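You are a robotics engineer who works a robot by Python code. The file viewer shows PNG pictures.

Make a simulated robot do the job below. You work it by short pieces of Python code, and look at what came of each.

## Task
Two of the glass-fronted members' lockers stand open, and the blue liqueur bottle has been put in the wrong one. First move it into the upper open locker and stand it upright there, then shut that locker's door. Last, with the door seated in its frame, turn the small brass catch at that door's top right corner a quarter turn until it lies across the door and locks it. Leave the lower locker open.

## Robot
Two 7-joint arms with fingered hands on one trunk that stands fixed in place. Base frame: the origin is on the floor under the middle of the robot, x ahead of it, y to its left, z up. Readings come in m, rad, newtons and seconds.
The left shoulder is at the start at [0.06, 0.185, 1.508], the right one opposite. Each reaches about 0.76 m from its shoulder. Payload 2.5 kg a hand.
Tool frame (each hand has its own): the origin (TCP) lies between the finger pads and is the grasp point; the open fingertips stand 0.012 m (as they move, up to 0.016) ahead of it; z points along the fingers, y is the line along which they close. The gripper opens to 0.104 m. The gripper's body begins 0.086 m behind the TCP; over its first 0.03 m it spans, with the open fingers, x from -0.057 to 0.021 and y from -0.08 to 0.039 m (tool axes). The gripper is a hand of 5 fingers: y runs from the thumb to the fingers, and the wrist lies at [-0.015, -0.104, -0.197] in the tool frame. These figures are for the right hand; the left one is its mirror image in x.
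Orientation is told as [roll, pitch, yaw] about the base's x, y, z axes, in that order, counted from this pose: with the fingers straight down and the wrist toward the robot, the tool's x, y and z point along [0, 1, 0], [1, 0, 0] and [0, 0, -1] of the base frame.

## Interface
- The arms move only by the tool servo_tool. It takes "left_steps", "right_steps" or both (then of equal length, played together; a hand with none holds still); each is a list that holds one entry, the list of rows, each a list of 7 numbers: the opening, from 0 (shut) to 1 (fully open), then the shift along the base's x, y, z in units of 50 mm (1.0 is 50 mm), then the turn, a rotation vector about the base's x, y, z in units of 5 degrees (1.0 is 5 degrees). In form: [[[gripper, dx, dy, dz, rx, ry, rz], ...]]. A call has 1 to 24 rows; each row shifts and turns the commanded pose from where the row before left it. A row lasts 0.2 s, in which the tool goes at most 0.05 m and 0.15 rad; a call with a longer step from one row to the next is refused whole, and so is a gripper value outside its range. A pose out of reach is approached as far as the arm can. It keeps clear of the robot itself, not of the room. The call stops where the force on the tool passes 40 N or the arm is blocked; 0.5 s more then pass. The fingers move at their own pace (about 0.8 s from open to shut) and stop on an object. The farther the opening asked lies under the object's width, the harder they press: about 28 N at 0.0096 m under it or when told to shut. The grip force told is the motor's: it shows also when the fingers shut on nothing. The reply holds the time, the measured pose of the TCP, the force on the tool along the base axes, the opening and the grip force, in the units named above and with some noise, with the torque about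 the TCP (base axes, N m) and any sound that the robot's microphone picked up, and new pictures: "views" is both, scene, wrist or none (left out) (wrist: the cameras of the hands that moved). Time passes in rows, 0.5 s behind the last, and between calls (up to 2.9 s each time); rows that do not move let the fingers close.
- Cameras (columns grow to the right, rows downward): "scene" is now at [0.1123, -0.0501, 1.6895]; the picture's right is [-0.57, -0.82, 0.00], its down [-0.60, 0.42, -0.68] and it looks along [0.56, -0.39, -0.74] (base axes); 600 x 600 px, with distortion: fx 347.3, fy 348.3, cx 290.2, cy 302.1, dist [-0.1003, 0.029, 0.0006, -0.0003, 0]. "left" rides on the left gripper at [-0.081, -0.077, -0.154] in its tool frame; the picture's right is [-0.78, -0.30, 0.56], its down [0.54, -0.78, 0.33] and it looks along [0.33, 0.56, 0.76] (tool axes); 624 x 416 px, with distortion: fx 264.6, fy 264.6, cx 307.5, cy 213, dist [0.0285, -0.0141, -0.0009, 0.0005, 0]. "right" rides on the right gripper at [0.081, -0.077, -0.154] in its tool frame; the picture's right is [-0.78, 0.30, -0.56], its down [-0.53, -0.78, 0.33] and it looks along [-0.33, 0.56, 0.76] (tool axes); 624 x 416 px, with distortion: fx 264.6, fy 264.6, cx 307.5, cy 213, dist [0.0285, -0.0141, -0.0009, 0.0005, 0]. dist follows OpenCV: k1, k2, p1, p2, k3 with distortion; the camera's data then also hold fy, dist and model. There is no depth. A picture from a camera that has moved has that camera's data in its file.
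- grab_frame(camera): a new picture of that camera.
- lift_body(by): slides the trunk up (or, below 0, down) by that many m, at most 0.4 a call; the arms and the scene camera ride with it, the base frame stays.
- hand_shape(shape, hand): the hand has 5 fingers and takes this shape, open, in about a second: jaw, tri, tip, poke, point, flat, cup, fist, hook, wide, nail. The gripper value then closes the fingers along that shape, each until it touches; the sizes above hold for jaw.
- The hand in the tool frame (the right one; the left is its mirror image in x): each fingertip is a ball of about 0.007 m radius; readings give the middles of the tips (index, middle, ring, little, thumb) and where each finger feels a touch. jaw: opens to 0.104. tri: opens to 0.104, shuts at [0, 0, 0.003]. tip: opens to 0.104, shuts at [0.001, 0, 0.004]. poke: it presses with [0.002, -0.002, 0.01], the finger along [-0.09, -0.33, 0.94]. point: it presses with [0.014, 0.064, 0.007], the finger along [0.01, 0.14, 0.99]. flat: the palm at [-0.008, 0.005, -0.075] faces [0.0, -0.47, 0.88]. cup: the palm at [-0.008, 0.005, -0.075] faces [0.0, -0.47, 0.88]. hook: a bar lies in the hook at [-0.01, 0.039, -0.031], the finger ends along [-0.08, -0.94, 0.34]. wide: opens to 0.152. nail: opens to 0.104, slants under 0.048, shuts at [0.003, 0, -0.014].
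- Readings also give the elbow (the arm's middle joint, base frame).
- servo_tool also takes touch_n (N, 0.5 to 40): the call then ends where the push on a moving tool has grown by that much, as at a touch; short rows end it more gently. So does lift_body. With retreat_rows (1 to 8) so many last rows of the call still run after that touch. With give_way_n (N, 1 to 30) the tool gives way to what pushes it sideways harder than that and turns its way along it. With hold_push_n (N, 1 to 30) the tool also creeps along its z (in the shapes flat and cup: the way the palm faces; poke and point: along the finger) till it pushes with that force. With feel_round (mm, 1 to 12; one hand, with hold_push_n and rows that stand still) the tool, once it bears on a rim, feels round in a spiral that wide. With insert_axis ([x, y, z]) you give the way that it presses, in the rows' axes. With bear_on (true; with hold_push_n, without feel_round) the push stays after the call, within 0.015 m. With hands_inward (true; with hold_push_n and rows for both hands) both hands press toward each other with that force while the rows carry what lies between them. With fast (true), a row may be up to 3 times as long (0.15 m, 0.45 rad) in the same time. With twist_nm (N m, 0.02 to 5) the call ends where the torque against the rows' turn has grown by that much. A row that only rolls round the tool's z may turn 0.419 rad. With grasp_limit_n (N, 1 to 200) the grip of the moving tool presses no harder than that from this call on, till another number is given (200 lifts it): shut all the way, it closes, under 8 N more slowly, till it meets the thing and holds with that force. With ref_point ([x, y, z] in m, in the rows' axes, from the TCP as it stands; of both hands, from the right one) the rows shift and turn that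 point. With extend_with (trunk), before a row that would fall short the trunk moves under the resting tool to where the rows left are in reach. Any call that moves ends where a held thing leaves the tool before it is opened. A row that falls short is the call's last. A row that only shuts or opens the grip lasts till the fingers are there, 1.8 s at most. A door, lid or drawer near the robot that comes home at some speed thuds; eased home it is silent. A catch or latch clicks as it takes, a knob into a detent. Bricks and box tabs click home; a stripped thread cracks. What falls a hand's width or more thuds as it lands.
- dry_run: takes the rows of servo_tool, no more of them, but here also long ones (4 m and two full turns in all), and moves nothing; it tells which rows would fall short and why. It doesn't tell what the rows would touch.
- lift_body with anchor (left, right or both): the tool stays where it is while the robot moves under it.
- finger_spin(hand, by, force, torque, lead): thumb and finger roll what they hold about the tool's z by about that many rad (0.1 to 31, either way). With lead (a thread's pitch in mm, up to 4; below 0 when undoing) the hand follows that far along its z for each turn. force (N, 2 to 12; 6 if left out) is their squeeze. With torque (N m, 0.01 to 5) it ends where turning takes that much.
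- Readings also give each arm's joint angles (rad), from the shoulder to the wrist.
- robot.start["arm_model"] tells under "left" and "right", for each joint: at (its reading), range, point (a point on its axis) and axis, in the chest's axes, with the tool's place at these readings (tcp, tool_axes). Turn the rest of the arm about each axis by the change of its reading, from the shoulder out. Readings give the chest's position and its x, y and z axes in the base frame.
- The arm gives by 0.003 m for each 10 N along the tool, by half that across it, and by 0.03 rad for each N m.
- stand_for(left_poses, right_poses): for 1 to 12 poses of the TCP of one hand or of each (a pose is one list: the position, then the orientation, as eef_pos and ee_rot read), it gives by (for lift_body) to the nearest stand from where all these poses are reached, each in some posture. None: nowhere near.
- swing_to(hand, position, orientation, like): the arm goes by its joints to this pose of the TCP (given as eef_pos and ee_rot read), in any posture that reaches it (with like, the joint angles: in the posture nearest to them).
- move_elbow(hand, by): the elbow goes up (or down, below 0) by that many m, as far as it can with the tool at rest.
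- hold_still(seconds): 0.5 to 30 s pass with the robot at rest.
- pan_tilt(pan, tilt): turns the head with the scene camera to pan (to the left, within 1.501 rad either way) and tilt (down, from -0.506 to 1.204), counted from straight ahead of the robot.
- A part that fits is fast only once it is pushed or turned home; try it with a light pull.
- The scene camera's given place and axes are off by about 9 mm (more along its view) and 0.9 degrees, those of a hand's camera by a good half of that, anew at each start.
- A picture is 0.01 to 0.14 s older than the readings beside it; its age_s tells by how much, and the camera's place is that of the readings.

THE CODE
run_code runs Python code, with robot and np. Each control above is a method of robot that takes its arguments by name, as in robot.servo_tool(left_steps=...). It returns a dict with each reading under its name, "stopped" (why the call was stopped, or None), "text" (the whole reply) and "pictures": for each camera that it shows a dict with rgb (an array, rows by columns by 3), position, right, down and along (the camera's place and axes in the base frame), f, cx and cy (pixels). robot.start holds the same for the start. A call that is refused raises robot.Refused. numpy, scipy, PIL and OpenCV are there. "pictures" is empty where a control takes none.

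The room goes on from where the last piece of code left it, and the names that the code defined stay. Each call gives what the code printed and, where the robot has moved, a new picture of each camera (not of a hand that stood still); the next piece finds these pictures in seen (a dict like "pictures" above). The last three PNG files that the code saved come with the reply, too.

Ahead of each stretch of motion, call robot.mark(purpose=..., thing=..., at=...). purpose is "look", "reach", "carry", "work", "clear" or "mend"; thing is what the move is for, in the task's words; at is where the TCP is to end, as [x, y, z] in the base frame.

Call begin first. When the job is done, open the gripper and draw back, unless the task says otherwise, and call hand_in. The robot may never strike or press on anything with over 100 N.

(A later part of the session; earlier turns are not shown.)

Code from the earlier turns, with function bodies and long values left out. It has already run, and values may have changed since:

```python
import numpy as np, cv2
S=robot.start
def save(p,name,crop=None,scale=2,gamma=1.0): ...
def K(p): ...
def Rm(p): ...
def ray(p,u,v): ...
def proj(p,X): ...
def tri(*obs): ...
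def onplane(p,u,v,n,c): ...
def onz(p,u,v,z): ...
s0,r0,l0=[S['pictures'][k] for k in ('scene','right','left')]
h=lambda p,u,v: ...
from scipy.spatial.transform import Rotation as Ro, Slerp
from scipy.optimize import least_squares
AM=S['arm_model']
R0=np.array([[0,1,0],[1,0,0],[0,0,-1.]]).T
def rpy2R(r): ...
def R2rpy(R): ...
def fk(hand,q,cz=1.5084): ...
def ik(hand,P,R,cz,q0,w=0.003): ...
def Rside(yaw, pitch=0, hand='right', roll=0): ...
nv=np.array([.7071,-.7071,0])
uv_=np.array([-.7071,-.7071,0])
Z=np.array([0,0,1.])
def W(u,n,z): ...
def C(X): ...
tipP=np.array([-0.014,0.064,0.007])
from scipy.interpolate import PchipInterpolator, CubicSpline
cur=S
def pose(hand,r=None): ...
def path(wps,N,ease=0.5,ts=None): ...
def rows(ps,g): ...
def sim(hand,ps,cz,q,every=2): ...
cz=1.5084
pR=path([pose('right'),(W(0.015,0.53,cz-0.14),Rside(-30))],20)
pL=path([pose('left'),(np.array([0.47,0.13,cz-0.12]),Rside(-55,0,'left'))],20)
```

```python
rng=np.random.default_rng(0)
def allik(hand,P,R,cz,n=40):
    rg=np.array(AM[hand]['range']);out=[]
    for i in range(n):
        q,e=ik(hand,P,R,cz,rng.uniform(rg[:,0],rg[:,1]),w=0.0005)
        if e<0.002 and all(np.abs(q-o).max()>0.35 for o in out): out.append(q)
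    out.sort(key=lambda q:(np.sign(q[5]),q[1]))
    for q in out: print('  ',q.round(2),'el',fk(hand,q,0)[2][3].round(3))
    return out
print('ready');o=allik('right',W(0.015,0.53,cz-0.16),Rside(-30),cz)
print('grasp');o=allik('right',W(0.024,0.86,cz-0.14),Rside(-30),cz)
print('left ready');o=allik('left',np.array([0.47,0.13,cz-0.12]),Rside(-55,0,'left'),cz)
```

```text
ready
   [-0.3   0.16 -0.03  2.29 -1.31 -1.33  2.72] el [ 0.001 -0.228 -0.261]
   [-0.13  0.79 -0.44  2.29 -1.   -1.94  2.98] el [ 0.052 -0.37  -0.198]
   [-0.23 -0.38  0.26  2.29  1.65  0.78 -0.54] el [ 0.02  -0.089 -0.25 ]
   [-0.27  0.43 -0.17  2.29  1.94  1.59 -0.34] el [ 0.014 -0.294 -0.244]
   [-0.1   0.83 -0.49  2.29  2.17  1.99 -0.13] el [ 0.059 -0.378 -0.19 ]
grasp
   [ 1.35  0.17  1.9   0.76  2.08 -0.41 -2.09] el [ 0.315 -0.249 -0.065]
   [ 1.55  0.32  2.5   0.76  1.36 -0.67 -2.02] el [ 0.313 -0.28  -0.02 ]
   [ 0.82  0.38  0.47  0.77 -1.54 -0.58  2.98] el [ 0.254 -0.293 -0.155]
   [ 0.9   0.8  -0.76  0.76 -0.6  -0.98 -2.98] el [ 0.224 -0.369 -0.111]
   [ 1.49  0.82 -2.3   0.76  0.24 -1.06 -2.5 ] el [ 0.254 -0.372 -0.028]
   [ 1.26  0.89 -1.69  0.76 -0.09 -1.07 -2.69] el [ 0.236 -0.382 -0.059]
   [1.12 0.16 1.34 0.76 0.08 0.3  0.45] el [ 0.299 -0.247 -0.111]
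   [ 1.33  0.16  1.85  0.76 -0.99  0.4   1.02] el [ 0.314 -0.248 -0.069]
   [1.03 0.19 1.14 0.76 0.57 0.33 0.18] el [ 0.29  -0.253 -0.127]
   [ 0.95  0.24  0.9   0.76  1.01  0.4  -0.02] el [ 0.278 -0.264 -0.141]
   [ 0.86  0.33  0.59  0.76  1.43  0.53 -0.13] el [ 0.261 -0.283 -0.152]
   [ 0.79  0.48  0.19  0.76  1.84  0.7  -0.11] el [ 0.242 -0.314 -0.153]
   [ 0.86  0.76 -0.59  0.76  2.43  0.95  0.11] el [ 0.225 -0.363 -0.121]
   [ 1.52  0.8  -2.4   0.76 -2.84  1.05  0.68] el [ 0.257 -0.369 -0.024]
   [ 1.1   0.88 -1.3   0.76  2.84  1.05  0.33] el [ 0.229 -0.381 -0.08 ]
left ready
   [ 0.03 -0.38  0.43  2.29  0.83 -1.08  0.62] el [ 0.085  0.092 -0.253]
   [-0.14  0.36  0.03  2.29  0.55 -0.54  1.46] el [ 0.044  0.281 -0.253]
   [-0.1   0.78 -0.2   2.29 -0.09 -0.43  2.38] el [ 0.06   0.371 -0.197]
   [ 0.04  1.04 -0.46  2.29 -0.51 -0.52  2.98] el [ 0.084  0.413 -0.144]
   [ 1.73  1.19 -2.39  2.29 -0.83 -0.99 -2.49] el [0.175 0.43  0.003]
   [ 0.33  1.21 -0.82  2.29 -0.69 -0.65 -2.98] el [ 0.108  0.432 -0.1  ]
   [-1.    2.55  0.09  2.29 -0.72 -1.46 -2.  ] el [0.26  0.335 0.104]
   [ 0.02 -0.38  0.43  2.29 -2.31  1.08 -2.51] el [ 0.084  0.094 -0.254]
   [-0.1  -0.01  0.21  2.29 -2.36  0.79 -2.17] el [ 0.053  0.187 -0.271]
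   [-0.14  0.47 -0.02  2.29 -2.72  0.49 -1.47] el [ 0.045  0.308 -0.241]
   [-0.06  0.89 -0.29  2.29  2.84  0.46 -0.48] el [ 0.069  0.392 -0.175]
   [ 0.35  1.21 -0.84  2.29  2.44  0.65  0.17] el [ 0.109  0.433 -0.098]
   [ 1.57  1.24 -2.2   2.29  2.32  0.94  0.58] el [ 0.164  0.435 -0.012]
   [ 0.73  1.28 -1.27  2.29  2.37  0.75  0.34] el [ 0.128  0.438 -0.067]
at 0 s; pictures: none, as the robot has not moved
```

```python
def handpts(hand):
    s=1 if hand=='right' else -1
    pts=[[0.024,0.074,0.011],[-0.058,0.074,0.0],[0.01,-0.068,0.01],[-0.058,0.074,-0.06],[0.024,0.074,-0.06],[-0.057,0.039,-0.116],[0.021,0.039,-0.116],[0.021,-0.08,-0.1],[0.105,-0.077,-0.154]]
    return np.array(pts)*[s,1,1]
def jpath(hand,qs,N,cz,ts=None):
    qs=np.array(qs);ts=np.linspace(0,1,len(qs)) if ts is None else ts
    f=PchipInterpolator(ts,qs);T=np.linspace(0,1,200)
    ps=[fk(hand,f(t),cz)[:2] for t in T]
    d=[max(np.linalg.norm(ps[i+1][0]-ps[i][0])/0.05,Ro.from_matrix(ps[i+1][1]@ps[i][1].T).magnitude()/0.15) for i in range(199)]
    L=np.r_[0,np.cumsum(d)];print('min rows',L[-1])
    v=np.ones(N);v[0]=v[-1]=0.55
    tt=np.interp(np.r_[0,np.cumsum(v)/v.sum()]*L[-1],L,T)
    return [fk(hand,f(t),cz)[:2] for t in tt],[f(t) for t in tt]
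qR0=np.array(S['right_joint angles']);qL0=np.array(S['left_joint angles'])
qR1,e=ik('right',W(0.015,0.53,cz-0.16),Rside(-30),cz,np.array([-0.27,0.43,-0.17,2.29,1.94,1.59,-0.34]))
qL1,e=ik('left',np.array([0.47,0.13,cz-0.12]),Rside(-55,0,'left'),cz,np.array([-0.14,0.5,-0.03,2.29,0.4,-0.5,1.7]))
def show(hand,ps,qs):
    for i,((P,R),q) in enumerate(zip(ps,qs)):
        if i%2==0:
            hp=C(P+handpts(hand)@R.T)
            print(i,q.round(2),'tcp',P.round(3),'u',hp[:,0].min().round(3),hp[:,0].max().round(3),'nmax',hp[:,1].max().round(3),'zmin',hp[:,2].min().round(3))
pR,qsR=jpath('right',[qR0,qR1],24,cz);show('right',pR,qsR)
pL,qsL=jpath('left',[qL0,qL1],24,cz);show('left',pL,qsL)
print(robot.dry_run(right_steps=rows(pR,1),left_steps=rows(pL,1))['text'])
```

```text
min rows 23.765983243660063
0 [ 0.95  1.79  0.05  1.98  1.92 -1.8   0.43] tcp [ 0.276 -0.347  1.558] u -0.019 0.092 nmax 0.533 zmin 1.547
2 [ 0.86  1.7   0.03  2.01  1.92 -1.56  0.37] tcp [ 0.329 -0.306  1.549] u -0.091 0.053 nmax 0.539 zmin 1.531
4 [ 0.75  1.57  0.01  2.03  1.92 -1.24  0.3 ] tcp [ 0.381 -0.248  1.543] u -0.17 0.005 nmax 0.532 zmin 1.514
6 [ 0.63  1.43 -0.01  2.06  1.92 -0.91  0.23] tcp [ 0.418 -0.195  1.547] u -0.226 -0.022 nmax 0.521 zmin 1.506
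8 [ 0.51  1.3  -0.03  2.09  1.93 -0.58  0.15] tcp [ 0.443 -0.16   1.561] u -0.254 -0.032 nmax 0.519 zmin 1.511
10 [ 0.39  1.17 -0.05  2.12  1.93 -0.25  0.08] tcp [ 0.461 -0.149  1.577] u -0.256 -0.04 nmax 0.529 zmin 1.523
12 [ 0.28  1.04 -0.07  2.15  1.93  0.06  0.01] tcp [ 0.474 -0.165  1.586] u -0.234 -0.044 nmax 0.551 zmin 1.532
14 [ 0.17  0.92 -0.09  2.18  1.93  0.36 -0.06] tcp [ 0.483 -0.201  1.578] u -0.219 -0.047 nmax 0.576 zmin 1.513
16 [ 0.07  0.81 -0.11  2.2   1.93  0.64 -0.12] tcp [ 0.483 -0.248  1.553] u -0.202 -0.043 nmax 0.608 zmin 1.49
18 [-0.02  0.7  -0.13  2.23  1.93  0.91 -0.19] tcp [ 0.472 -0.296  1.511] u -0.173 -0.007 nmax 0.624 zmin 1.434
20 [-0.11  0.6  -0.14  2.25  1.94  1.17 -0.24] tcp [ 0.446 -0.339  1.456] u -0.135 0.027 nmax 0.619 zmin 1.376
22 [-0.2   0.5  -0.16  2.27  1.94  1.41 -0.3 ] tcp [ 0.405 -0.371  1.395] u -0.09 0.068 nmax 0.589 zmin 1.324
24 [-0.27  0.43 -0.17  2.29  1.94  1.59 -0.34] tcp [ 0.364 -0.385  1.348] u -0.053 0.102 nmax 0.56 zmin 1.29
min rows 16.296396181169694
0 [ 2.59  0.22 -1.51  1.64  1.94 -1.69  1.45] tcp [ 0.321 -0.045  1.599] u -0.289 -0.067 nmax 0.328 zmin 1.588
2 [ 2.4   0.24 -1.41  1.68  1.84 -1.6   1.47] tcp [ 0.333 -0.071  1.577] u -0.283 -0.074 nmax 0.359 zmin 1.566
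4 [ 2.17  0.26 -1.28  1.73  1.71 -1.5   1.49] tcp [ 0.342 -0.102  1.557] u -0.272 -0.089 nmax 0.39 zmin 1.535
6 [ 1.95  0.28 -1.16  1.79  1.58 -1.4   1.51] tcp [ 0.349 -0.126  1.547] u -0.272 -0.112 nmax 0.413 zmin 1.514
8 [ 1.73  0.3  -1.04  1.84  1.46 -1.31  1.53] tcp [ 0.358 -0.141  1.544] u -0.279 -0.112 nmax 0.431 zmin 1.502
10 [ 1.51  0.32 -0.93  1.89  1.33 -1.21  1.55] tcp [ 0.374 -0.146  1.545] u -0.293 -0.119 nmax 0.445 zmin 1.497
12 [ 1.29  0.35 -0.81  1.95  1.21 -1.11  1.57] tcp [ 0.396 -0.138  1.545] u -0.315 -0.138 nmax 0.453 zmin 1.492
14 [ 1.06  0.37 -0.68  2.    1.08 -1.01  1.59] tcp [ 0.424 -0.117  1.539] u -0.344 -0.169 nmax 0.453 zmin 1.483
16 [ 0.82  0.39 -0.55  2.06  0.94 -0.91  1.61] tcp [ 0.454 -0.081  1.523] u -0.38 -0.21 nmax 0.442 zmin 1.465
18 [ 0.57  0.42 -0.42  2.12  0.8  -0.79  1.63] tcp [ 0.479 -0.03   1.495] u -0.42 -0.258 nmax 0.414 zmin 1.433
20 [ 0.31  0.44 -0.28  2.18  0.65 -0.68  1.66] tcp [0.49  0.028 1.457] u -0.462 -0.303 nmax 0.37 zmin 1.391
22 [ 0.06  0.47 -0.14  2.24  0.51 -0.57  1.68] tcp [0.485 0.086 1.417] u -0.494 -0.337 nmax 0.314 zmin 1.354
24 [-0.14  0.49 -0.03  2.29  0.4  -0.48  1.7 ] tcp [0.47  0.13  1.388] u -0.508 -0.356 nmax 0.264 zmin 1.33
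long step (np.float64(0.042897485169975616), np.float64(0.15431429163334992))
every row is in reach
left fingertips at the last pose, as now bent (base frame): [[0.519, 0.161, 1.394], [0.521, 0.16, 1.377], [0.519, 0.164, 1.36], [0.506, 0.178, 1.345], [0.423, 0.094, 1.388]]
right fingertips at the last pose, as now bent (base frame): [[0.338, -0.437, 1.354], [0.338, -0.438, 1.337], [0.335, -0.436, 1.32], [0.319, -0.425, 1.305], [0.395, -0.335, 1.348]]
at 0 s; pictures: scene
```

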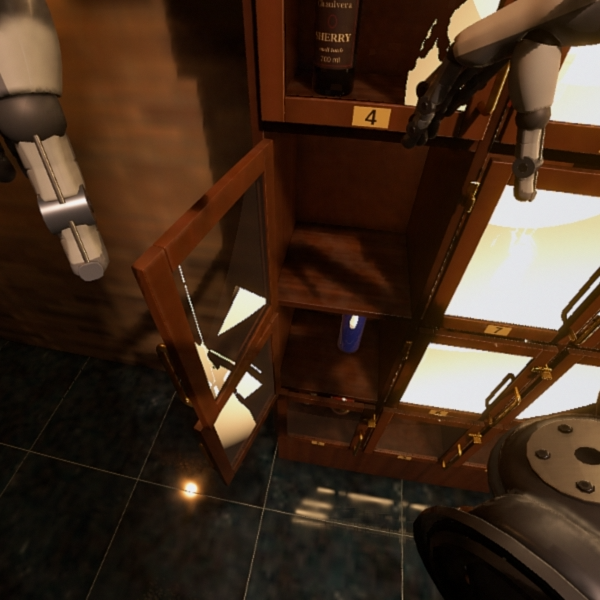

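```python
def fkv(hand,Q,cz):
    m=AM[hand];N=len(Q);R=np.tile(np.eye(3),(N,1,1));t=np.zeros((N,3));pts=[]
    for i in range(7):
        p=np.array(m['point'][i]);a=np.array(m['axis'][i]);a=a/np.linalg.norm(a)
        pts.append(R@p+t)
        Kx=np.array([[0,-a[2],a[1]],[a[2],0,-a[0]],[-a[1],a[0],0]]);th=(Q[:,i]-m['at'][i])[:,None,None]
        Ri=np.eye(3)+np.sin(th)*Kx+(1-np.cos(th))*(Kx@Kx)
        t=t+np.einsum('nij,nj->ni',R,p-Ri@p);R=R@Ri
    off=np.array([0,0,cz])
    return R@np.array(m['tcp'])+t+off,R@np.array(m['tool_axes']).T,np.stack(pts,1)+off
def sdbox(X,c,ax,hs):
    d=np.abs((X-c)@np.array(ax).T)-hs
    return np.linalg.norm(np.maximum(d,0),axis=-1)+np.minimum(d.max(-1),0)
dd=np.array([-0.515,0.857,0]);oo=np.array([0.857,0.515,0])
def env(X):
    a=sdbox(X,np.array([0.56,-0.315,1.09])+0.15*dd+0.018*oo,[dd,oo,Z],np.array([0.155,0.035,0.40]))
    b=sdbox(X,W(0.45,0.80,1.0),[uv_,nv,Z],np.array([0.65,0.20,1.0]))
    return np.minimum(a,b)
def body(X,cz):
    a=sdbox(X,np.array([0,0,cz-0.4]),np.eye(3),np.array([0.07,0.08,0.43]))-0.04
    b=np.linalg.norm(X-np.array([0.03,0,cz+0.18]),axis=-1)-0.12
    return np.minimum(a,b)
def spheres(hand,P,R,pts):
    hp=P[:,None]+np.einsum('nij,kj->nki',R,handpts(hand))
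    el,wr,j7=pts[:,3],pts[:,5],pts[:,6]
    X=np.concatenate([hp,np.stack([el,(el+wr)/2,wr,j7],1)],1)
    return X,np.r_[np.full(8,0.0),0.025,0.055,0.05,0.05,0.045]
def trajopt(hand,q0,q1,cz,Kn=14,init=None,marg=0.04,extra=None):
    rg=np.array(AM[hand]['range']);Q0=np.linspace(q0,q1,Kn+2)[1:-1] if init is None else init
    Q0=np.clip(Q0,rg[:,0]+.11,rg[:,1]-.11)
    def f(x):
        Q=np.vstack([q0,x.reshape(-1,7),q1]);P,R,pts=fkv(hand,Q,cz);X,r=spheres(hand,P,R,pts)
        res=[np.diff(P,axis=0).ravel()*20,(np.diff(R,axis=0)).ravel()*2.5,np.diff(Q,axis=0).ravel()*1.5,np.diff(Q,2,axis=0).ravel()*3,
             60*np.maximum(0,marg+r-env(X))[1:-1].ravel(),60*np.maximum(0,0.01+r-body(X,cz))[1:-1].ravel()]
        if extra: res.append(extra(Q,P,R,X,r))
        return np.concatenate(res)
    s=least_squares(f,Q0.ravel(),bounds=(np.tile(rg[:,0]+.1,Kn),np.tile(rg[:,1]-.1,Kn)),max_nfev=80)
    Q=np.vstack([q0,s.x.reshape(-1,7),q1]);print('cost',s.cost)
    return Q
def show(hand,Q,cz,ev=1):
    P,R,pts=fkv(hand,np.array(Q),cz);X,r=spheres(hand,P,R,pts)
    for i in range(0,len(Q),ev): print(i,np.round(Q[i],2),'tcp',P[i].round(3),'env',(env(X[i])-r).min().round(3),'body',(body(X[i],cz)-r).min().round(3))
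    print('len',np.linalg.norm(np.diff(P,axis=0),axis=1).sum())
import time;t=time.time()
QR=trajopt('right',qR0,qR1,cz);show('right',QR,cz)
mid=np.array([0.0,0.7,0.1,1.6,1.9,0,0])
QR2=trajopt('right',qR0,qR1,cz,init=PchipInterpolator([0,.5,1],[qR0,mid,qR1])(np.linspace(0,1,16))[1:-1]);show('right',QR2,cz)
QL=trajopt('left',qL0,qL1,cz);show('left',QL,cz);print(time.time()-t)
```

```text
cost 9.644746489154254
0 [ 0.95  1.79  0.05  1.98  1.92 -1.8   0.43] tcp [ 0.276 -0.347  1.558] env 0.067 body 0.151
1 [ 0.8   1.71  0.17  1.97  1.91 -1.69  0.46] tcp [ 0.311 -0.323  1.56 ] env 0.058 body 0.16
2 [ 0.64  1.62  0.28  1.96  1.89 -1.56  0.47] tcp [ 0.343 -0.299  1.56 ] env 0.051 body 0.171
3 [ 0.49  1.52  0.39  1.98  1.86 -1.41  0.48] tcp [ 0.372 -0.277  1.558] env 0.045 body 0.181
4 [ 0.33  1.41  0.48  2.01  1.83 -1.24  0.46] tcp [ 0.397 -0.256  1.554] env 0.041 body 0.19
5 [ 0.17  1.29  0.54  2.08  1.79 -1.02  0.43] tcp [ 0.417 -0.237  1.547] env 0.04 body 0.196
6 [ 0.01  1.16  0.57  2.15  1.74 -0.77  0.37] tcp [ 0.432 -0.222  1.537] env 0.039 body 0.201
7 [-0.14  1.03  0.53  2.21  1.7  -0.49  0.3 ] tcp [ 0.44  -0.215  1.525] env 0.039 body 0.191
8 [-0.27  0.9   0.45  2.27  1.66 -0.17  0.2 ] tcp [ 0.442 -0.218  1.511] env 0.038 body 0.176
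9 [-0.37  0.79  0.32  2.32  1.63  0.15  0.1 ] tcp [ 0.437 -0.23   1.496] env 0.036 body 0.16
10 [-0.43  0.7   0.16  2.36  1.62  0.45 -0.  ] tcp [ 0.426 -0.24   1.474] env 0.038 body 0.14
11 [-0.46  0.62  0.    2.37  1.64  0.73 -0.1 ] tcp [ 0.414 -0.26   1.45 ] env 0.039 body 0.124
12 [-0.45  0.56 -0.11  2.37  1.68  0.98 -0.18] tcp [ 0.402 -0.288  1.425] env 0.039 body 0.102
13 [-0.4   0.5  -0.17  2.36  1.75  1.2  -0.24] tcp [ 0.39 -0.32  1.4 ] env 0.04 body 0.089
14 [-0.34  0.46 -0.19  2.33  1.84  1.4  -0.29] tcp [ 0.378 -0.354  1.374] env 0.043 body 0.083
15 [-0.27  0.43 -0.17  2.29  1.94  1.59 -0.34] tcp [ 0.364 -0.385  1.348] env 0.04 body 0.085
len 0.48339335617123463
cost 7.515088336642674
0 [ 0.95  1.79  0.05  1.98  1.92 -1.8   0.43] tcp [ 0.276 -0.347  1.558] env 0.067 body 0.151
1 [ 0.71  1.59  0.34  2.    1.8  -1.87  0.51] tcp [ 0.3   -0.334  1.548] env 0.058 body 0.159
2 [ 0.48  1.39  0.62  2.06  1.7  -1.89  0.55] tcp [ 0.316 -0.327  1.531] env 0.049 body 0.17
3 [ 0.25  1.2   0.87  2.14  1.63 -1.84  0.56] tcp [ 0.327 -0.324  1.509] env 0.043 body 0.18
4 [ 0.04  1.    1.05  2.23  1.58 -1.72  0.54] tcp [ 0.334 -0.321  1.487] env 0.04 body 0.189
5 [-0.15  0.81  1.16  2.31  1.56 -1.53  0.49] tcp [ 0.337 -0.32   1.464] env 0.039 body 0.189
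6 [-0.34  0.61  1.2   2.37  1.56 -1.29  0.42] tcp [ 0.339 -0.32   1.442] env 0.04 body 0.181
7 [-0.51  0.44  1.15  2.4   1.58 -1.01  0.33] tcp [ 0.339 -0.321  1.421] env 0.04 body 0.142
8 [-0.65  0.3   1.04  2.41  1.62 -0.73  0.23] tcp [ 0.34  -0.323  1.401] env 0.039 body 0.106
9 [-0.75  0.2   0.87  2.41  1.66 -0.43  0.12] tcp [ 0.341 -0.327  1.382] env 0.038 body 0.083
10 [-0.81  0.15  0.67  2.41  1.69 -0.11  0.02] tcp [ 0.344 -0.333  1.368] env 0.038 body 0.072
11 [-0.82  0.15  0.47  2.41  1.73  0.21 -0.08] tcp [ 0.347 -0.342  1.36 ] env 0.039 body 0.068
12 [-0.76  0.19  0.29  2.4   1.77  0.55 -0.17] tcp [ 0.352 -0.352  1.356] env 0.04 body 0.07
13 [-0.64  0.25  0.12  2.38  1.81  0.9  -0.25] tcp [ 0.357 -0.364  1.352] env 0.041 body 0.074
14 [-0.47  0.34 -0.03  2.34  1.87  1.25 -0.3 ] tcp [ 0.361 -0.375  1.35 ] env 0.04 body 0.074
15 [-0.27  0.43 -0.17  2.29  1.94  1.59 -0.34] tcp [ 0.364 -0.385  1.348] env 0.04 body 0.085
len 0.282987128784823
cost 3.884368744624469
0 [ 2.59  0.22 -1.51  1.64  1.94 -1.69  1.45] tcp [ 0.321 -0.045  1.599] env 0.098 body 0.048
1 [ 2.42  0.32 -1.39  1.75  1.82 -1.69  1.53] tcp [ 0.337 -0.034  1.586] env 0.088 body 0.052
2 [ 2.26  0.41 -1.28  1.86  1.69 -1.69  1.59] tcp [ 0.351 -0.023  1.573] env 0.078 body 0.059
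3 [ 2.08  0.5  -1.16  1.96  1.58 -1.69  1.63] tcp [ 0.365 -0.013  1.56 ] env 0.068 body 0.069
4 [ 1.9   0.58 -1.05  2.06  1.46 -1.67  1.66] tcp [ 0.379 -0.002  1.546] env 0.058 body 0.082
5 [ 1.71  0.65 -0.93  2.15  1.35 -1.65  1.68] tcp [0.391 0.009 1.531] env 0.053 body 0.097
6 [ 1.51  0.71 -0.81  2.23  1.24 -1.6   1.69] tcp [0.403 0.019 1.517] env 0.055 body 0.114
7 [ 1.31  0.76 -0.69  2.3   1.13 -1.53  1.69] tcp [0.414 0.03  1.503] env 0.065 body 0.131
8 [ 1.09  0.79 -0.58  2.35  1.02 -1.45  1.69] tcp [0.425 0.04  1.489] env 0.079 body 0.15
9 [ 0.88  0.81 -0.47  2.38  0.91 -1.35  1.69] tcp [0.435 0.051 1.476] env 0.079 body 0.152
10 [ 0.67  0.81 -0.36  2.4   0.81 -1.24  1.69] tcp [0.444 0.062 1.462] env 0.08 body 0.157
11 [ 0.47  0.78 -0.26  2.41  0.72 -1.11  1.69] tcp [0.453 0.073 1.448] env 0.082 body 0.162
12 [ 0.28  0.74 -0.18  2.4   0.62 -0.96  1.69] tcp [0.46  0.086 1.434] env 0.086 body 0.163
13 [ 0.12  0.67 -0.12  2.37  0.54 -0.81  1.69] tcp [0.466 0.099 1.419] env 0.092 body 0.152
14 [-0.02  0.58 -0.07  2.34  0.47 -0.65  1.69] tcp [0.47  0.114 1.404] env 0.101 body 0.138
15 [-0.14  0.49 -0.03  2.29  0.4  -0.48  1.7 ] tcp [0.47  0.13  1.388] env 0.113 body 0.121
len 0.31821386825774906
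11.060559034347534
at 0 s; pictures: none, as the robot has not moved
```

```python
pR,qsR=jpath('right',QR2,24,cz);pL,qsL=jpath('left',QL,24,cz)
print(robot.dry_run(right_steps=rows(pR,1),left_steps=rows(pL,1))['text'])
def rows_q(ps,g):
    import io,contextlib
    with contextlib.redirect_stdout(io.StringIO()): return rows(ps,g)
for Q in(QR2,QR):
    ps=[fk('right',q,cz)[:2] for q in Q]
    Pg,Rg=W(0.024,0.86,cz-0.14),Rside(-30)
    ax=Rg@np.array([0,0.6019,0.7986])
    for a in(-1.2,1.2):
        p2=ps+[(Pg,Rg),(Pg,Ro.from_rotvec(ax*a).as_matrix()@Rg)]
        print(a,robot.dry_run(right_steps=rows_q(p2,1))['text'].split('\n')[0])
```

```text
min rows 18.105626818644364
min rows 11.303170876998738
right hand would fall short: row 14 (row 14: the arm would meet the robot's body; short by 0.009 m and 0.105 rad; another posture of the arm reaches the last pose; with extend_with the robot looks for a place from which the rows are in reach)
left fingertips at the last pose, as now bent (base frame): [[0.519, 0.161, 1.394], [0.521, 0.16, 1.377], [0.519, 0.164, 1.36], [0.506, 0.178, 1.345], [0.423, 0.094, 1.388]]
right fingertips at the last pose, as now bent (base frame): [[0.338, -0.437, 1.354], [0.338, -0.439, 1.337], [0.335, -0.437, 1.32], [0.319, -0.425, 1.305], [0.395, -0.335, 1.348]]
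-1.2 right hand would fall short: row 10 (row 10: the arm would meet the robot's body; short by 0.014 m and 0.192 rad; another posture of the arm reaches the last pose; with extend_with the robot looks for a place from which the rows are in reach)
1.2 right hand would fall short: row 10, 17 (row 10: the arm would meet the robot's body; short by 0.014 m and 0.192 rad; the last pose is in reach with the trunk moved by -0.05 m; with extend_with the robot looks for a place from which the rows are in reach)
-1.2 right hand would fall short: row 12 (row 12: the arm would meet the robot's body; short by 0.014 m and 0.087 rad; another posture of the arm reaches the last pose; with extend_with the robot looks for a place from which the rows are in reach)
1.2 right hand would fall short: row 12, 17 (row 12: the arm would meet the robot's body; short by 0.014 m and 0.087 rad; the last pose is in reach with the trunk moved by -0.05 m; with extend_with the robot looks for a place from which the rows are in reach)
at 0 s; pictures: scene
```

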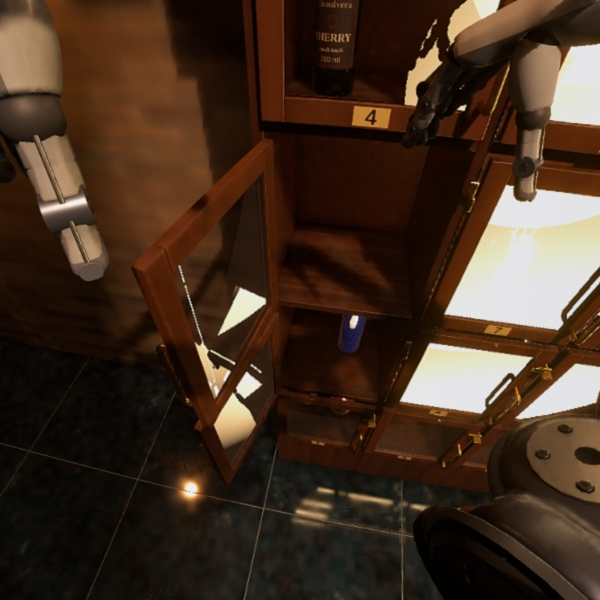

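```python
def linclear(hand,qa,qb,cz):
    Q=np.linspace(qa,qb,30);P,R,pts=fkv(hand,Q,cz);X,r=spheres(hand,P,R,pts)
    return (env(X)-r).min().round(3),(body(X,cz)-r).min().round(3),np.linalg.norm(np.diff(P,axis=0),axis=1).sum().round(3)
qR1b,e=ik('right',W(0.015,0.52,cz-0.18),Rside(-28),cz,np.array([-0.35,0.2,0,2.29,1.8,1.3,-0.4]));print(qR1b)
for k in(0,5,7,8):
    P,R,_=fk('right',QR2[k],cz);print(k,P,R2rpy(R))
    o=allik('right',P,R,cz,n=30) if k else [qR0]
    for q in o:
        if q[5]<0 and abs(q[4]-1.7)<1.6: print('     ->',q.round(2),linclear('right',q,qR1,cz),linclear('right',q,qR1b,cz),linclear('right',q,QR2[12],cz))
```

```text
[-0.376   0.1623 -0.0464  2.2699  1.8016  1.2953 -0.3224]
0 [ 0.2758 -0.3465  1.5584] [ 0.0002 -0.0001 -0.0009]
     -> [ 0.95  1.79  0.05  1.98  1.92 -1.8   0.43] (np.float64(-0.025), np.float64(0.085), np.float64(0.681)) (np.float64(-0.017), np.float64(0.046), np.float64(0.675)) (np.float64(-0.025), np.float64(0.07), np.float64(0.56))
5 [ 0.3371 -0.3195  1.4638] [ 0.5919 -0.389  -0.2112]
   [ 2.95  0.15  1.96  2.31 -1.66 -1.3  -1.89] el [ 0.119 -0.242  0.258]
   [ 0.37  0.6   1.04  2.31  1.37 -1.99  0.44] el [ 0.147 -0.352 -0.195]
   [-0.42  0.87  1.27  2.31  1.64 -1.33  0.48] el [ 0.    -0.404 -0.147]
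   [ 2.1   2.21 -1.57  2.31  1.83 -0.94  0.41] el [-0.065 -0.414 -0.073]
   [ 1.63  2.25 -1.33  2.31  2.06 -0.66  0.26] el [-0.093 -0.408 -0.005]
   [ 1.12  2.37 -1.13  2.31  2.67 -0.39 -0.27] el [-0.099 -0.386  0.087]
   [ 0.82  2.49 -1.05  2.31 -2.84 -0.37 -0.98] el [-0.083 -0.363  0.145]
   [ 2.3  -0.02  1.67  2.31  1.77  1.99  1.29] el [ 0.263 -0.199  0.178]
   [ 0.16  0.7   1.07  2.31 -1.68  1.79 -2.67] el [ 0.1   -0.372 -0.192]
   [-0.4   0.87  1.26  2.31 -1.51  1.35 -2.66] el [ 0.004 -0.404 -0.15 ]
   [-0.76  0.92  1.43  2.31 -1.4   1.11 -2.69] el [-0.039 -0.412 -0.109]
   [-1.12  0.93  1.62  2.31 -1.28  0.89 -2.75] el [-0.071 -0.414 -0.062]
   [ 1.18  2.35 -1.15  2.31 -0.59  0.42  2.98] el [-0.1   -0.39   0.074]
     -> [ 0.37  0.6   1.04  2.31  1.37 -1.99  0.44] (np.float64(-0.02), np.float64(0.085), np.float64(0.546)) (np.float64(-0.016), np.float64(0.046), np.float64(0.48)) (np.float64(0.024), np.float64(0.07), np.float64(0.303))
     -> [-0.42  0.87  1.27  2.31  1.64 -1.33  0.48] (np.float64(-0.03), np.float64(0.085), np.float64(0.394)) (np.float64(-0.027), np.float64(0.046), np.float64(0.329)) (np.float64(0.017), np.float64(0.07), np.float64(0.192))
     -> [ 2.1   2.21 -1.57  2.31  1.83 -0.94  0.41] (np.float64(0.006), np.float64(0.085), np.float64(0.748)) (np.float64(0.006), np.float64(0.046), np.float64(0.826)) (np.float64(-0.007), np.float64(0.07), np.float64(0.759))
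     -> [ 1.63  2.25 -1.33  2.31  2.06 -0.66  0.26] (np.float64(0.001), np.float64(0.085), np.float64(0.66)) (np.float64(-0.005), np.float64(0.046), np.float64(0.731)) (np.float64(-0.029), np.float64(0.07), np.float64(0.692))
     -> [ 1.12  2.37 -1.13  2.31  2.67 -0.39 -0.27] (np.float64(-0.028), np.float64(0.085), np.float64(0.529)) (np.float64(-0.034), np.float64(0.046), np.float64(0.603)) (np.float64(-0.035), np.float64(0.07), np.float64(0.613))
7 [ 0.3394 -0.321   1.4208] [ 0.9217 -0.4932 -0.5018]
   [ 0.43  0.11  1.33  2.4   1.23 -1.99  0.17] el [ 0.175 -0.233 -0.24 ]
   [-0.48  0.43  1.15  2.4   1.57 -1.04  0.33] el [-0.042 -0.314 -0.215]
   [ 2.83  0.53  1.98  2.4  -1.43 -1.49 -2.2 ] el [ 0.136 -0.337  0.211]
   [-1.13  0.66  1.23  2.4   1.91 -0.43  0.17] el [-0.12  -0.365 -0.092]
   [ 0.71  2.36 -1.43  2.4  -1.75 -0.64 -2.18] el [-0.055 -0.388  0.137]
   [ 2.22  2.55 -1.95  2.4   1.76 -0.61  0.27] el [-0.105 -0.352 -0.135]
   [-0.12  2.55 -1.19  2.4  -1.48 -1.32 -2.22] el [ 0.092 -0.352  0.211]
   [ 0.43  0.11  1.33  2.4  -1.92  1.99 -2.97] el [ 0.175 -0.233 -0.24 ]
   [-0.04  0.26  1.2   2.4  -1.72  1.5  -2.84] el [ 0.056 -0.272 -0.256]
   [2.34 0.33 1.97 2.4  1.92 1.99 1.07] el [ 0.245 -0.29   0.167]
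   [-0.57  0.47  1.15  2.4  -1.53  0.95 -2.81] el [-0.059 -0.323 -0.2  ]
   [2.95 0.57 1.97 2.4  1.68 1.39 0.93] el [ 0.11  -0.346  0.212]
   [ 1.66  2.4  -1.8   2.4  -0.56  0.2   2.73] el [-0.125 -0.381 -0.022]
   [ 0.42  2.4  -1.33  2.4   1.5   0.86  0.92] el [-0.012 -0.381  0.173]
   [ 1.99  2.47 -1.9   2.4  -1.21  0.41 -2.98] el [-0.121 -0.367 -0.087]
     -> [ 0.43  0.11  1.33  2.4   1.23 -1.99  0.17] (np.float64(-0.017), np.float64(0.085), np.float64(0.529)) (np.float64(-0.016), np.float64(0.046), np.float64(0.446)) (np.float64(0.019), np.float64(0.063), np.float64(0.248))
     -> [-0.48  0.43  1.15  2.4   1.57 -1.04  0.33] (np.float64(-0.021), np.float64(0.085), np.float64(0.339)) (np.float64(-0.017), np.float64(0.046), np.float64(0.28)) (np.float64(0.021), np.float64(0.07), np.float64(0.142))
     -> [-1.13  0.66  1.23  2.4   1.91 -0.43  0.17] (np.float64(-0.025), np.float64(0.085), np.float64(0.222)) (np.float64(-0.017), np.float64(0.046), np.float64(0.208)) (np.float64(0.016), np.float64(0.07), np.float64(0.088))
     -> [ 2.22  2.55 -1.95  2.4   1.76 -0.61  0.27] (np.float64(0.005), np.float64(0.085), np.float64(0.711)) (np.float64(-0.002), np.float64(0.046), np.float64(0.803)) (np.float64(-0.024), np.float64(0.07), np.float64(0.761))
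8 [ 0.3397 -0.3233  1.401 ] [ 1.0935 -0.5024 -0.6871]
   [ 0.51 -0.1   1.51  2.41  1.18 -1.97  0.03] el [ 0.193 -0.177 -0.236]
   [-0.1   0.03  1.21  2.41  1.42 -1.34  0.19] el [ 0.04  -0.213 -0.269]
   [-0.78  0.38  1.02  2.41  1.69 -0.57  0.21] el [-0.105 -0.3   -0.181]
   [ 2.34  0.55  2.13  2.41 -1.17 -1.99 -2.19] el [ 0.227 -0.34   0.146]
   [-1.13  0.57  1.02  2.41  2.11 -0.21 -0.11] el [-0.133 -0.345 -0.102]
   [ 0.91  2.24 -1.72  2.41 -1.61 -0.73 -2.41] el [-0.061 -0.409  0.091]
   [-0.16  2.33 -1.19  2.41 -1.39 -1.43 -2.36] el [ 0.094 -0.394  0.169]
   [ 1.64  2.4  -2.04  2.41 -2.1  -0.21 -2.08] el [-0.127 -0.38  -0.021]
   [ 1.8   2.47 -2.08  2.41 -2.84 -0.12 -1.38] el [-0.133 -0.367 -0.054]
   [ 0.07 -0.02  1.29  2.41 -1.78  1.53 -2.98] el [ 0.085 -0.198 -0.269]
   [2.34 0.55 2.13 2.41 1.97 1.99 0.95] el [ 0.226 -0.34   0.146]
   [-1.13  0.57  1.02  2.41 -0.98  0.21  2.98] el [-0.133 -0.345 -0.102]
   [2.87 0.78 2.   2.41 1.78 1.52 0.8 ] el [ 0.117 -0.388  0.17 ]
   [ 1.38  2.32 -1.94  2.41  1.35  0.41  0.81] el [-0.108 -0.395  0.026]
   [ 1.96  2.55 -2.11  2.41 -0.86  0.17  2.88] el [-0.134 -0.351 -0.091]
     -> [ 0.51 -0.1   1.51  2.41  1.18 -1.97  0.03] (np.float64(-0.017), np.float64(0.059), np.float64(0.535)) (np.float64(-0.017), np.float64(0.033), np.float64(0.442)) (np.float64(0.013), np.float64(0.028), np.float64(0.25))
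     -> [-0.1   0.03  1.21  2.41  1.42 -1.34  0.19] (np.float64(-0.018), np.float64(0.038), np.float64(0.396)) (np.float64(-0.015), np.float64(0.038), np.float64(0.327)) (np.float64(0.019), np.float64(0.038), np.float64(0.17))
     -> [-0.78  0.38  1.02  2.41  1.69 -0.57  0.21] (np.float64(-0.016), np.float64(0.085), np.float64(0.235)) (np.float64(-0.009), np.float64(0.046), np.float64(0.196)) (np.float64(0.023), np.float64(0.07), np.float64(0.081))
     -> [-1.13  0.57  1.02  2.41  2.11 -0.21 -0.11] (np.float64(-0.018), np.float64(0.085), np.float64(0.164)) (np.float64(-0.008), np.float64(0.046), np.float64(0.166)) (np.float64(0.021), np.float64(0.07), np.float64(0.067))
at 0 s; pictures: none, as the robot has not moved
```

```python
PA,RA,_=fk('right',QR2[7],cz);PA=PA+np.array([-0.005,0.0,-0.025])
P5,R5,_=fk('right',QR2[3],cz)
pR=path([pose('right'),(P5+np.array([-0.005,0,-0.012]),R5),(PA,RA)],14)
pL,_=jpath('left',QL,14,cz)
pL[0]=pose('left')
rR,rL=rows(pR,1),rows(pL,1)
t=robot.dry_run(right_steps=rR,left_steps=rL)['text'];print(t)
def rep(r,hands=('right',)):
    global cur,cz
    cur=r;cz=r['chest position'][2]
    print('t',r['clock'],'stopped:',r['stopped'],'cz',cz)
    for hd in hands:
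        print(hd,'P',np.round(r[hd+'_eef_pos'],4),'C',C(r[hd+'_eef_pos']).round(4),'rot',r[hd+'_ee_rot'],'F',r[hd+'_force'],'T',r[hd+'_ft_torque'],'gap',r[hd+'_finger_gap'],r[hd+'_gripper_force'],'\n  q',r[hd+'_joint angles'],'el',r[hd+'_elbow'])
    known=set(S.keys())
    for k in r:
        if k not in known: print(' ',k,':',r[k])
if t.startswith('every'):
    robot.mark(purpose='reach',thing='blue liqueur bottle',at=PA.tolist())
    r=robot.servo_tool(right_steps=rR,left_steps=rL);rep(r,('right','left'));print(r['text'])
```

```text
min rows 11.303170876998738
every row is in reach
left fingertips at the last pose, as now bent (base frame): [[0.519, 0.161, 1.394], [0.52, 0.161, 1.377], [0.519, 0.165, 1.36], [0.505, 0.179, 1.345], [0.422, 0.095, 1.388]]
right fingertips at the last pose, as now bent (base frame): [[0.38, -0.339, 1.426], [0.382, -0.351, 1.414], [0.38, -0.365, 1.404], [0.367, -0.386, 1.402], [0.289, -0.294, 1.367]]
t 4.0 stopped: None cz 1.5089
right P [ 0.3331 -0.3216  1.3956] C [-0.0081  0.4629  1.3956] rot [0.921, -0.494, -0.502] F [-0.6, 0.6, -0.5] T [0.04, 0.0, 0.03] gap 0.1037 0.1 
  q [1.946, 2.51, -2.0, 2.384, 2.094, -0.351, -0.096] el [-0.1291, -0.3619, 1.4235]
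left P [0.4679 0.1298 1.3885] C [-0.4226  0.2391  1.3885] rot [-1.568, 0.003, 0.612] F [-0.1, 0.7, 0.2] T [0.03, 0.01, -0.03] gap 0.1036 0.1 
  q [0.063, 1.066, -0.492, 2.3, -0.545, -0.546, 3.032] el [0.0871, 0.4175, 1.3689]
  left joints allow a turn about the tool's z of : [0.349, -2.967]
  right joints allow a turn about the tool's z of : [0.175, -3.491]
clock: 4.0
left_eef_pos: [0.4679, 0.1298, 1.3885]
left_ee_rot: [-1.568, 0.003, 0.612]
left_force: [-0.1, 0.7, 0.2]
left_ft_torque: [0.03, 0.01, -0.03]
left_finger_gap: 0.1036
left_gripper_force: 0.1
left_shape: jaw
left_fingertips: [[-0.0059, 0.0576, 0.0033], [0.0112, 0.0589, 0.0041], [0.0282, 0.0605, -0.0005], [0.0422, 0.058, -0.019], [-0.0007, -0.0586, 0.0026]]
left_joint angles: [0.063, 1.066, -0.492, 2.3, -0.545, -0.546, 3.032]
left_elbow: [0.0871, 0.4175, 1.3689]
right_eef_pos: [0.3331, -0.3216, 1.3956]
right_ee_rot: [0.921, -0.494, -0.502]
right_force: [-0.6, 0.6, -0.5]
right_ft_torque: [0.04, 0.0, 0.03]
right_finger_gap: 0.1037
right_gripper_force: 0.1
right_shape: jaw
right_fingertips: [[0.0064, 0.0579, 0.0034], [-0.011, 0.0586, 0.0044], [-0.0282, 0.0591, 0.0], [-0.0425, 0.0569, -0.019], [-0.0004, -0.0588, 0.0017]]
right_joint angles: [1.946, 2.51, -2.0, 2.384, 2.094, -0.351, -0.096]
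right_elbow: [-0.1291, -0.3619, 1.4235]
left joints allow a turn about the tool's z of: [0.349, -2.967]
right joints allow a turn about the tool's z of: [0.175, -3.491]
trunk travel left (down, up): [-0.903, 0.037]
chest position: [-0.0008, -0.0005, 1.5089]
chest axes: [[1.0, 0.0, 0.0003], [0.0, 1.0, -0.0001], [-0.0003, 0.0001, 1.0]]
head pan, tilt: [-0.606, 0.827]
at 4 s; pictures: scene, right, left
```

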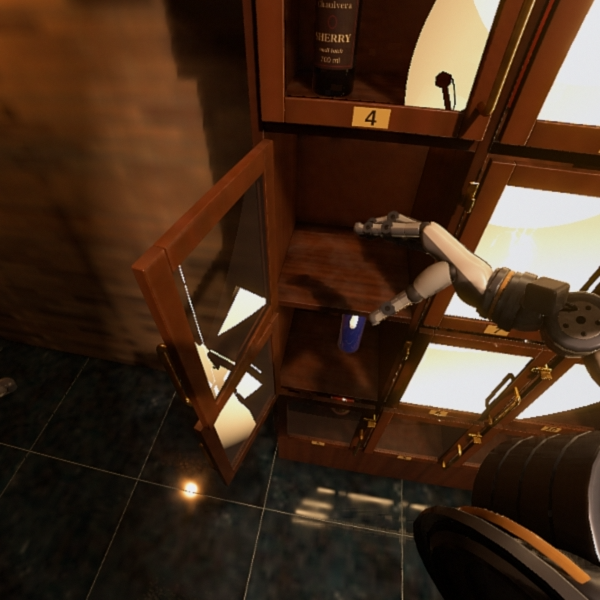

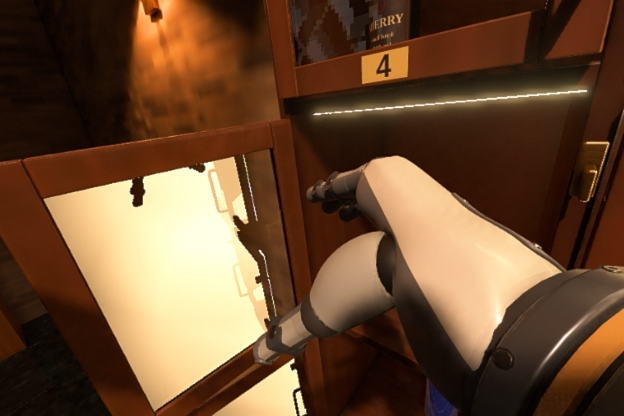

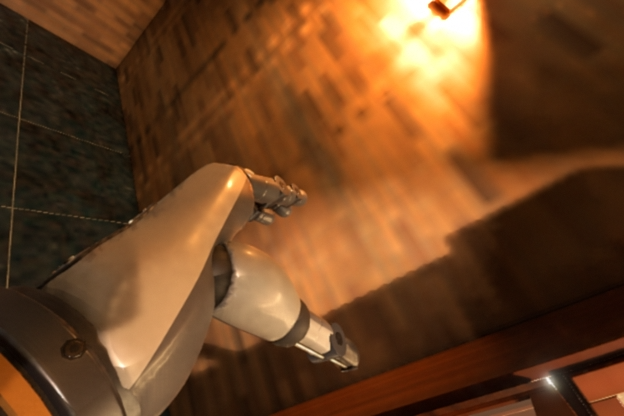

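```python
s1,r1,l1=seen['scene'],seen['right'],seen['left']
save(r1,'a.png',crop=(544,110,624,230),scale=9,gamma=0.7)
qA=np.array(cur['right_joint angles'])
Q=trajopt('right',qA,qR1,cz);show('right',Q,cz)
show('right',np.linspace(qA,qR1,13),cz)
```

```text
cost 3.7279164100862596
0 [ 1.95  2.51 -2.    2.38  2.09 -0.35 -0.1 ] tcp [ 0.333 -0.321  1.395] env 0.044 body 0.177
1 [ 1.76  2.38 -2.02  2.41  2.03 -0.11  0.03] tcp [ 0.346 -0.316  1.378] env 0.04 body 0.179
2 [ 1.56  2.25 -2.02  2.41  1.97  0.13  0.15] tcp [ 0.355 -0.31   1.361] env 0.039 body 0.181
3 [ 1.35  2.13 -2.    2.41  1.93  0.39  0.25] tcp [ 0.361 -0.307  1.348] env 0.038 body 0.181
4 [ 1.13  2.03 -1.95  2.41  1.92  0.66  0.31] tcp [ 0.364 -0.305  1.34 ] env 0.039 body 0.177
5 [ 0.9   1.92 -1.87  2.41  1.94  0.92  0.33] tcp [ 0.365 -0.306  1.335] env 0.039 body 0.172
6 [ 0.69  1.82 -1.75  2.41  1.98  1.16  0.33] tcp [ 0.366 -0.308  1.333] env 0.039 body 0.162
7 [ 0.49  1.71 -1.61  2.41  2.03  1.37  0.3 ] tcp [ 0.368 -0.311  1.332] env 0.04 body 0.145
8 [ 0.31  1.6  -1.44  2.41  2.08  1.55  0.26] tcp [ 0.37  -0.316  1.331] env 0.04 body 0.127
9 [ 0.15  1.48 -1.25  2.39  2.12  1.68  0.21] tcp [ 0.372 -0.321  1.332] env 0.04 body 0.111
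10 [ 0.01  1.35 -1.05  2.37  2.13  1.77  0.13] tcp [ 0.374 -0.328  1.333] env 0.041 body 0.099
11 [-0.1   1.2  -0.85  2.34  2.12  1.82  0.05] tcp [ 0.375 -0.336  1.335] env 0.043 body 0.093
12 [-0.19  1.03 -0.66  2.32  2.09  1.82 -0.04] tcp [ 0.375 -0.345  1.338] env 0.043 body 0.094
13 [-0.24  0.85 -0.48  2.3   2.05  1.78 -0.14] tcp [ 0.374 -0.357  1.341] env 0.042 body 0.1
14 [-0.27  0.64 -0.32  2.29  1.99  1.7  -0.24] tcp [ 0.37  -0.37   1.345] env 0.04 body 0.106
15 [-0.27  0.43 -0.17  2.29  1.94  1.59 -0.34] tcp [ 0.364 -0.385  1.349] env 0.04 body 0.085
len 0.1570292617850531
0 [ 1.95  2.51 -2.    2.38  2.09 -0.35 -0.1 ] tcp [ 0.333 -0.321  1.395] env 0.044 body 0.177
1 [ 1.76  2.34 -1.85  2.38  2.08 -0.19 -0.12] tcp [ 0.357 -0.327  1.415] env 0.023 body 0.175
2 [ 1.58  2.16 -1.7   2.37  2.07 -0.03 -0.14] tcp [ 0.388 -0.309  1.435] env 0.016 body 0.17
3 [ 1.39  1.99 -1.54  2.36  2.06  0.14 -0.16] tcp [ 0.418 -0.272  1.453] env 0.024 body 0.163
4 [ 1.21  1.82 -1.39  2.35  2.04  0.3  -0.18] tcp [ 0.44  -0.224  1.469] env 0.019 body 0.154
5 [ 1.02  1.64 -1.24  2.35  2.03  0.46 -0.2 ] tcp [ 0.453 -0.178  1.485] env 0.023 body 0.146
6 [ 0.84  1.47 -1.09  2.34  2.02  0.62 -0.22] tcp [ 0.459 -0.144  1.504] env -0.007 body 0.14
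7 [ 0.65  1.29 -0.93  2.33  2.    0.78 -0.24] tcp [ 0.463 -0.133  1.521] env -0.021 body 0.137
8 [ 0.47  1.12 -0.78  2.32  1.99  0.95 -0.26] tcp [ 0.467 -0.15   1.529] env -0.002 body 0.141
9 [ 0.29  0.95 -0.63  2.31  1.98  1.11 -0.28] tcp [ 0.47  -0.193  1.519] env 0.003 body 0.15
10 [ 0.1   0.77 -0.48  2.31  1.97  1.27 -0.3 ] tcp [ 0.461 -0.255  1.483] env -0.002 body 0.139
11 [-0.08  0.6  -0.32  2.3   1.95  1.43 -0.32] tcp [ 0.43  -0.324  1.423] env 0.014 body 0.112
12 [-0.27  0.43 -0.17  2.29  1.94  1.59 -0.34] tcp [ 0.364 -0.385  1.349] env 0.04 body 0.085
len 0.637887292348974
at 4 s; pictures: a.png
```

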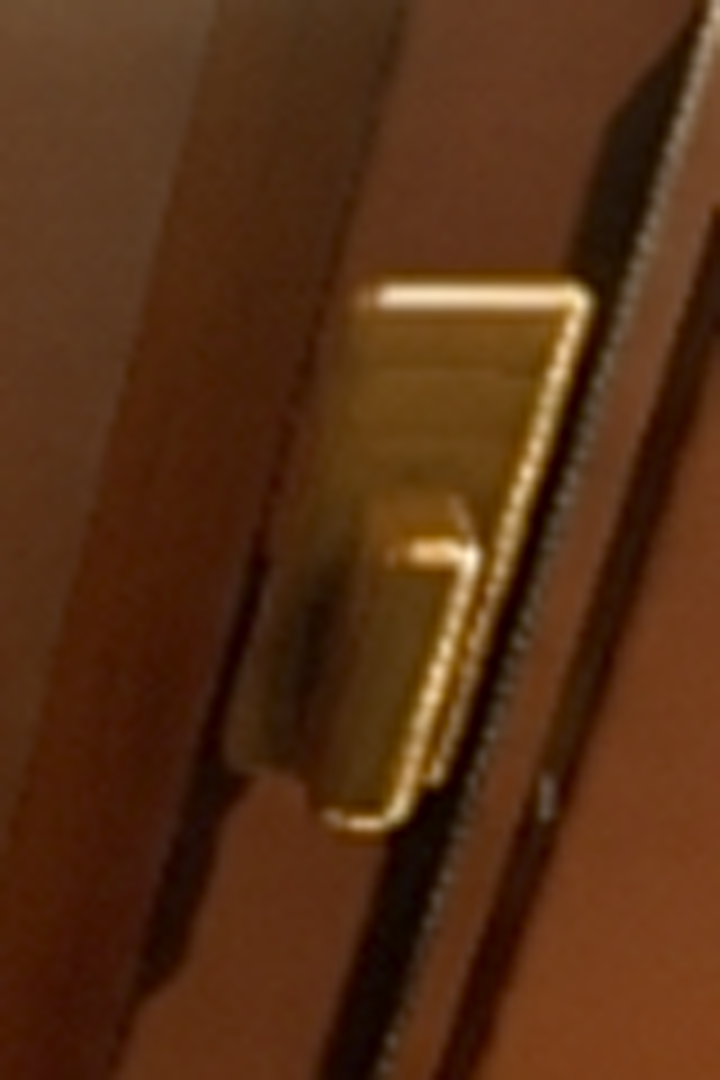

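```python
for k in(6,7,8,9,10): print(k,linclear('right',qA,Q[k],cz),linclear('right',Q[k],qR1,cz))
rg=np.array(AM['right']['range'])
def f2(x):
    Qq=np.vstack([np.linspace(qA,x,12),np.linspace(x,qR1,12)[1:]]);P,R,pts=fkv('right',Qq,cz);X,r=spheres('right',P,R,pts)
    return np.r_[np.diff(P,axis=0).ravel()*20,np.diff(R,axis=0).ravel()*2.5,np.diff(Qq,axis=0).ravel()*1.5,60*np.maximum(0,0.04+r-env(X)).ravel()]
s=least_squares(f2,Q[7].clip(rg[:,0]+.11,rg[:,1]-.11),bounds=(rg[:,0]+.1,rg[:,1]-.1));qV=s.x
show('right',np.vstack([np.linspace(qA,qV,7),np.linspace(qV,qR1,7)[1:]]),cz)
```

```text
6 (np.float64(0.009), np.float64(0.162), np.float64(0.107)) (np.float64(0.011), np.float64(0.085), np.float64(0.381))
7 (np.float64(0.002), np.float64(0.145), np.float64(0.127)) (np.float64(0.024), np.float64(0.085), np.float64(0.317))
8 (np.float64(-0.004), np.float64(0.127), np.float64(0.157)) (np.float64(0.037), np.float64(0.085), np.float64(0.253))
9 (np.float64(-0.009), np.float64(0.111), np.float64(0.196)) (np.float64(0.037), np.float64(0.085), np.float64(0.193))
10 (np.float64(-0.011), np.float64(0.099), np.float64(0.244)) (np.float64(0.038), np.float64(0.085), np.float64(0.139))
0 [ 1.95  2.51 -2.    2.38  2.09 -0.35 -0.1 ] tcp [ 0.333 -0.321  1.395] env 0.044 body 0.177
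1 [ 1.6   2.32 -1.87  2.39  2.06 -0.09 -0.03] tcp [ 0.349 -0.326  1.38 ] env 0.029 body 0.179
2 [ 1.25  2.12 -1.74  2.39  2.03  0.18  0.04] tcp [ 0.368 -0.302  1.357] env 0.032 body 0.175
3 [ 0.91  1.93 -1.61  2.4   1.99  0.45  0.11] tcp [ 0.377 -0.259  1.328] env 0.053 body 0.162
4 [ 0.56  1.74 -1.48  2.4   1.96  0.71  0.18] tcp [ 0.37  -0.212  1.298] env 0.038 body 0.143
5 [ 0.22  1.54 -1.35  2.41  1.93  0.98  0.25] tcp [ 0.349 -0.181  1.274] env 0.049 body 0.115
6 [-0.13  1.35 -1.22  2.41  1.89  1.24  0.31] tcp [ 0.317 -0.179  1.252] env 0.091 body 0.063
7 [-0.15  1.2  -1.05  2.39  1.9   1.3   0.21] tcp [ 0.356 -0.18   1.287] env 0.07 body 0.05
8 [-0.18  1.04 -0.87  2.37  1.91  1.36  0.1 ] tcp [ 0.385 -0.198  1.32 ] env 0.055 body 0.051
9 [-0.2   0.89 -0.7   2.35  1.92  1.42 -0.01] tcp [ 0.403 -0.232  1.347] env 0.044 body 0.063
10 [-0.22  0.73 -0.52  2.33  1.92  1.48 -0.12] tcp [ 0.406 -0.279  1.362] env 0.052 body 0.082
11 [-0.24  0.58 -0.35  2.31  1.93  1.53 -0.23] tcp [ 0.394 -0.332  1.363] env 0.043 body 0.093
12 [-0.27  0.43 -0.17  2.29  1.94  1.59 -0.34] tcp [ 0.364 -0.385  1.349] env 0.04 body 0.085
len 0.5658873568849417
at 4 s; pictures: none, as the robot has not moved
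```

```python
def env(X):
    ax=[uv_,nv,Z]
    a=sdbox(X,np.array([0.56,-0.315,1.09])+0.15*dd+0.018*oo,[dd,oo,Z],np.array([0.155,0.035,0.40]))
    b=sdbox(X,W(0.62,0.80,1.0),ax,np.array([0.5,0.21,1.0]))
    c=sdbox(X,W(0,0.80,1.79),ax,np.array([0.2,0.20,0.3]))
    d=sdbox(X,W(0,0.82,1.10),ax,np.array([0.2,0.18,0.015]))
    e=sdbox(X,W(-0.185,0.80,1.0),ax,np.array([0.015,0.18,1.0]))
    return np.min([a,b,c,d,e],axis=0)
for k in range(7,15): print(k,Q[k].round(2),linclear('right',qA,Q[k],cz))
show('right',np.linspace(qA,Q[10],11),cz)
```

```text
7 [ 0.49  1.71 -1.61  2.41  2.03  1.37  0.3 ] (np.float64(0.053), np.float64(0.145), np.float64(0.127))
8 [ 0.31  1.6  -1.44  2.41  2.08  1.55  0.26] (np.float64(0.051), np.float64(0.127), np.float64(0.157))
9 [ 0.15  1.48 -1.25  2.39  2.12  1.68  0.21] (np.float64(0.044), np.float64(0.111), np.float64(0.196))
10 [ 0.01  1.35 -1.05  2.37  2.13  1.77  0.13] (np.float64(0.029), np.float64(0.099), np.float64(0.244))
11 [-0.1   1.2  -0.85  2.34  2.12  1.82  0.05] (np.float64(0.013), np.float64(0.093), np.float64(0.301))
12 [-0.19  1.03 -0.66  2.32  2.09  1.82 -0.04] (np.float64(0.011), np.float64(0.094), np.float64(0.365))
13 [-0.24  0.85 -0.48  2.3   2.05  1.78 -0.14] (np.float64(-0.001), np.float64(0.1), np.float64(0.441))
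14 [-0.27  0.64 -0.32  2.29  1.99  1.7  -0.24] (np.float64(-0.02), np.float64(0.106), np.float64(0.534))
0 [ 1.95  2.51 -2.    2.38  2.09 -0.35 -0.1 ] tcp [ 0.333 -0.321  1.395] env 0.072 body 0.177
1 [ 1.75  2.39 -1.91  2.38  2.1  -0.14 -0.07] tcp [ 0.349 -0.339  1.403] env 0.058 body 0.183
2 [ 1.56  2.28 -1.81  2.38  2.1   0.07 -0.05] tcp [ 0.369 -0.345  1.412] env 0.041 body 0.187
3 [ 1.37  2.16 -1.72  2.38  2.11  0.29 -0.03] tcp [ 0.39  -0.339  1.418] env 0.03 body 0.188
4 [ 1.17  2.05 -1.62  2.38  2.11  0.5  -0.  ] tcp [ 0.409 -0.326  1.419] env 0.029 body 0.187
5 [ 0.98  1.93 -1.53  2.37  2.11  0.71  0.02] tcp [ 0.424 -0.31   1.416] env 0.038 body 0.185
6 [ 0.79  1.81 -1.43  2.37  2.12  0.92  0.04] tcp [ 0.432 -0.297  1.409] env 0.043 body 0.181
7 [ 0.59  1.7  -1.34  2.37  2.12  1.14  0.07] tcp [ 0.433 -0.29   1.397] env 0.051 body 0.175
8 [ 0.4   1.58 -1.24  2.37  2.12  1.35  0.09] tcp [ 0.425 -0.293  1.381] env 0.065 body 0.155
9 [ 0.21  1.47 -1.15  2.37  2.13  1.56  0.11] tcp [ 0.406 -0.306  1.359] env 0.082 body 0.128
10 [ 0.01  1.35 -1.05  2.37  2.13  1.77  0.13] tcp [ 0.374 -0.328  1.333] env 0.086 body 0.099
len 0.24260542261347998
at 4 s; pictures: none, as the robot has not moved
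```

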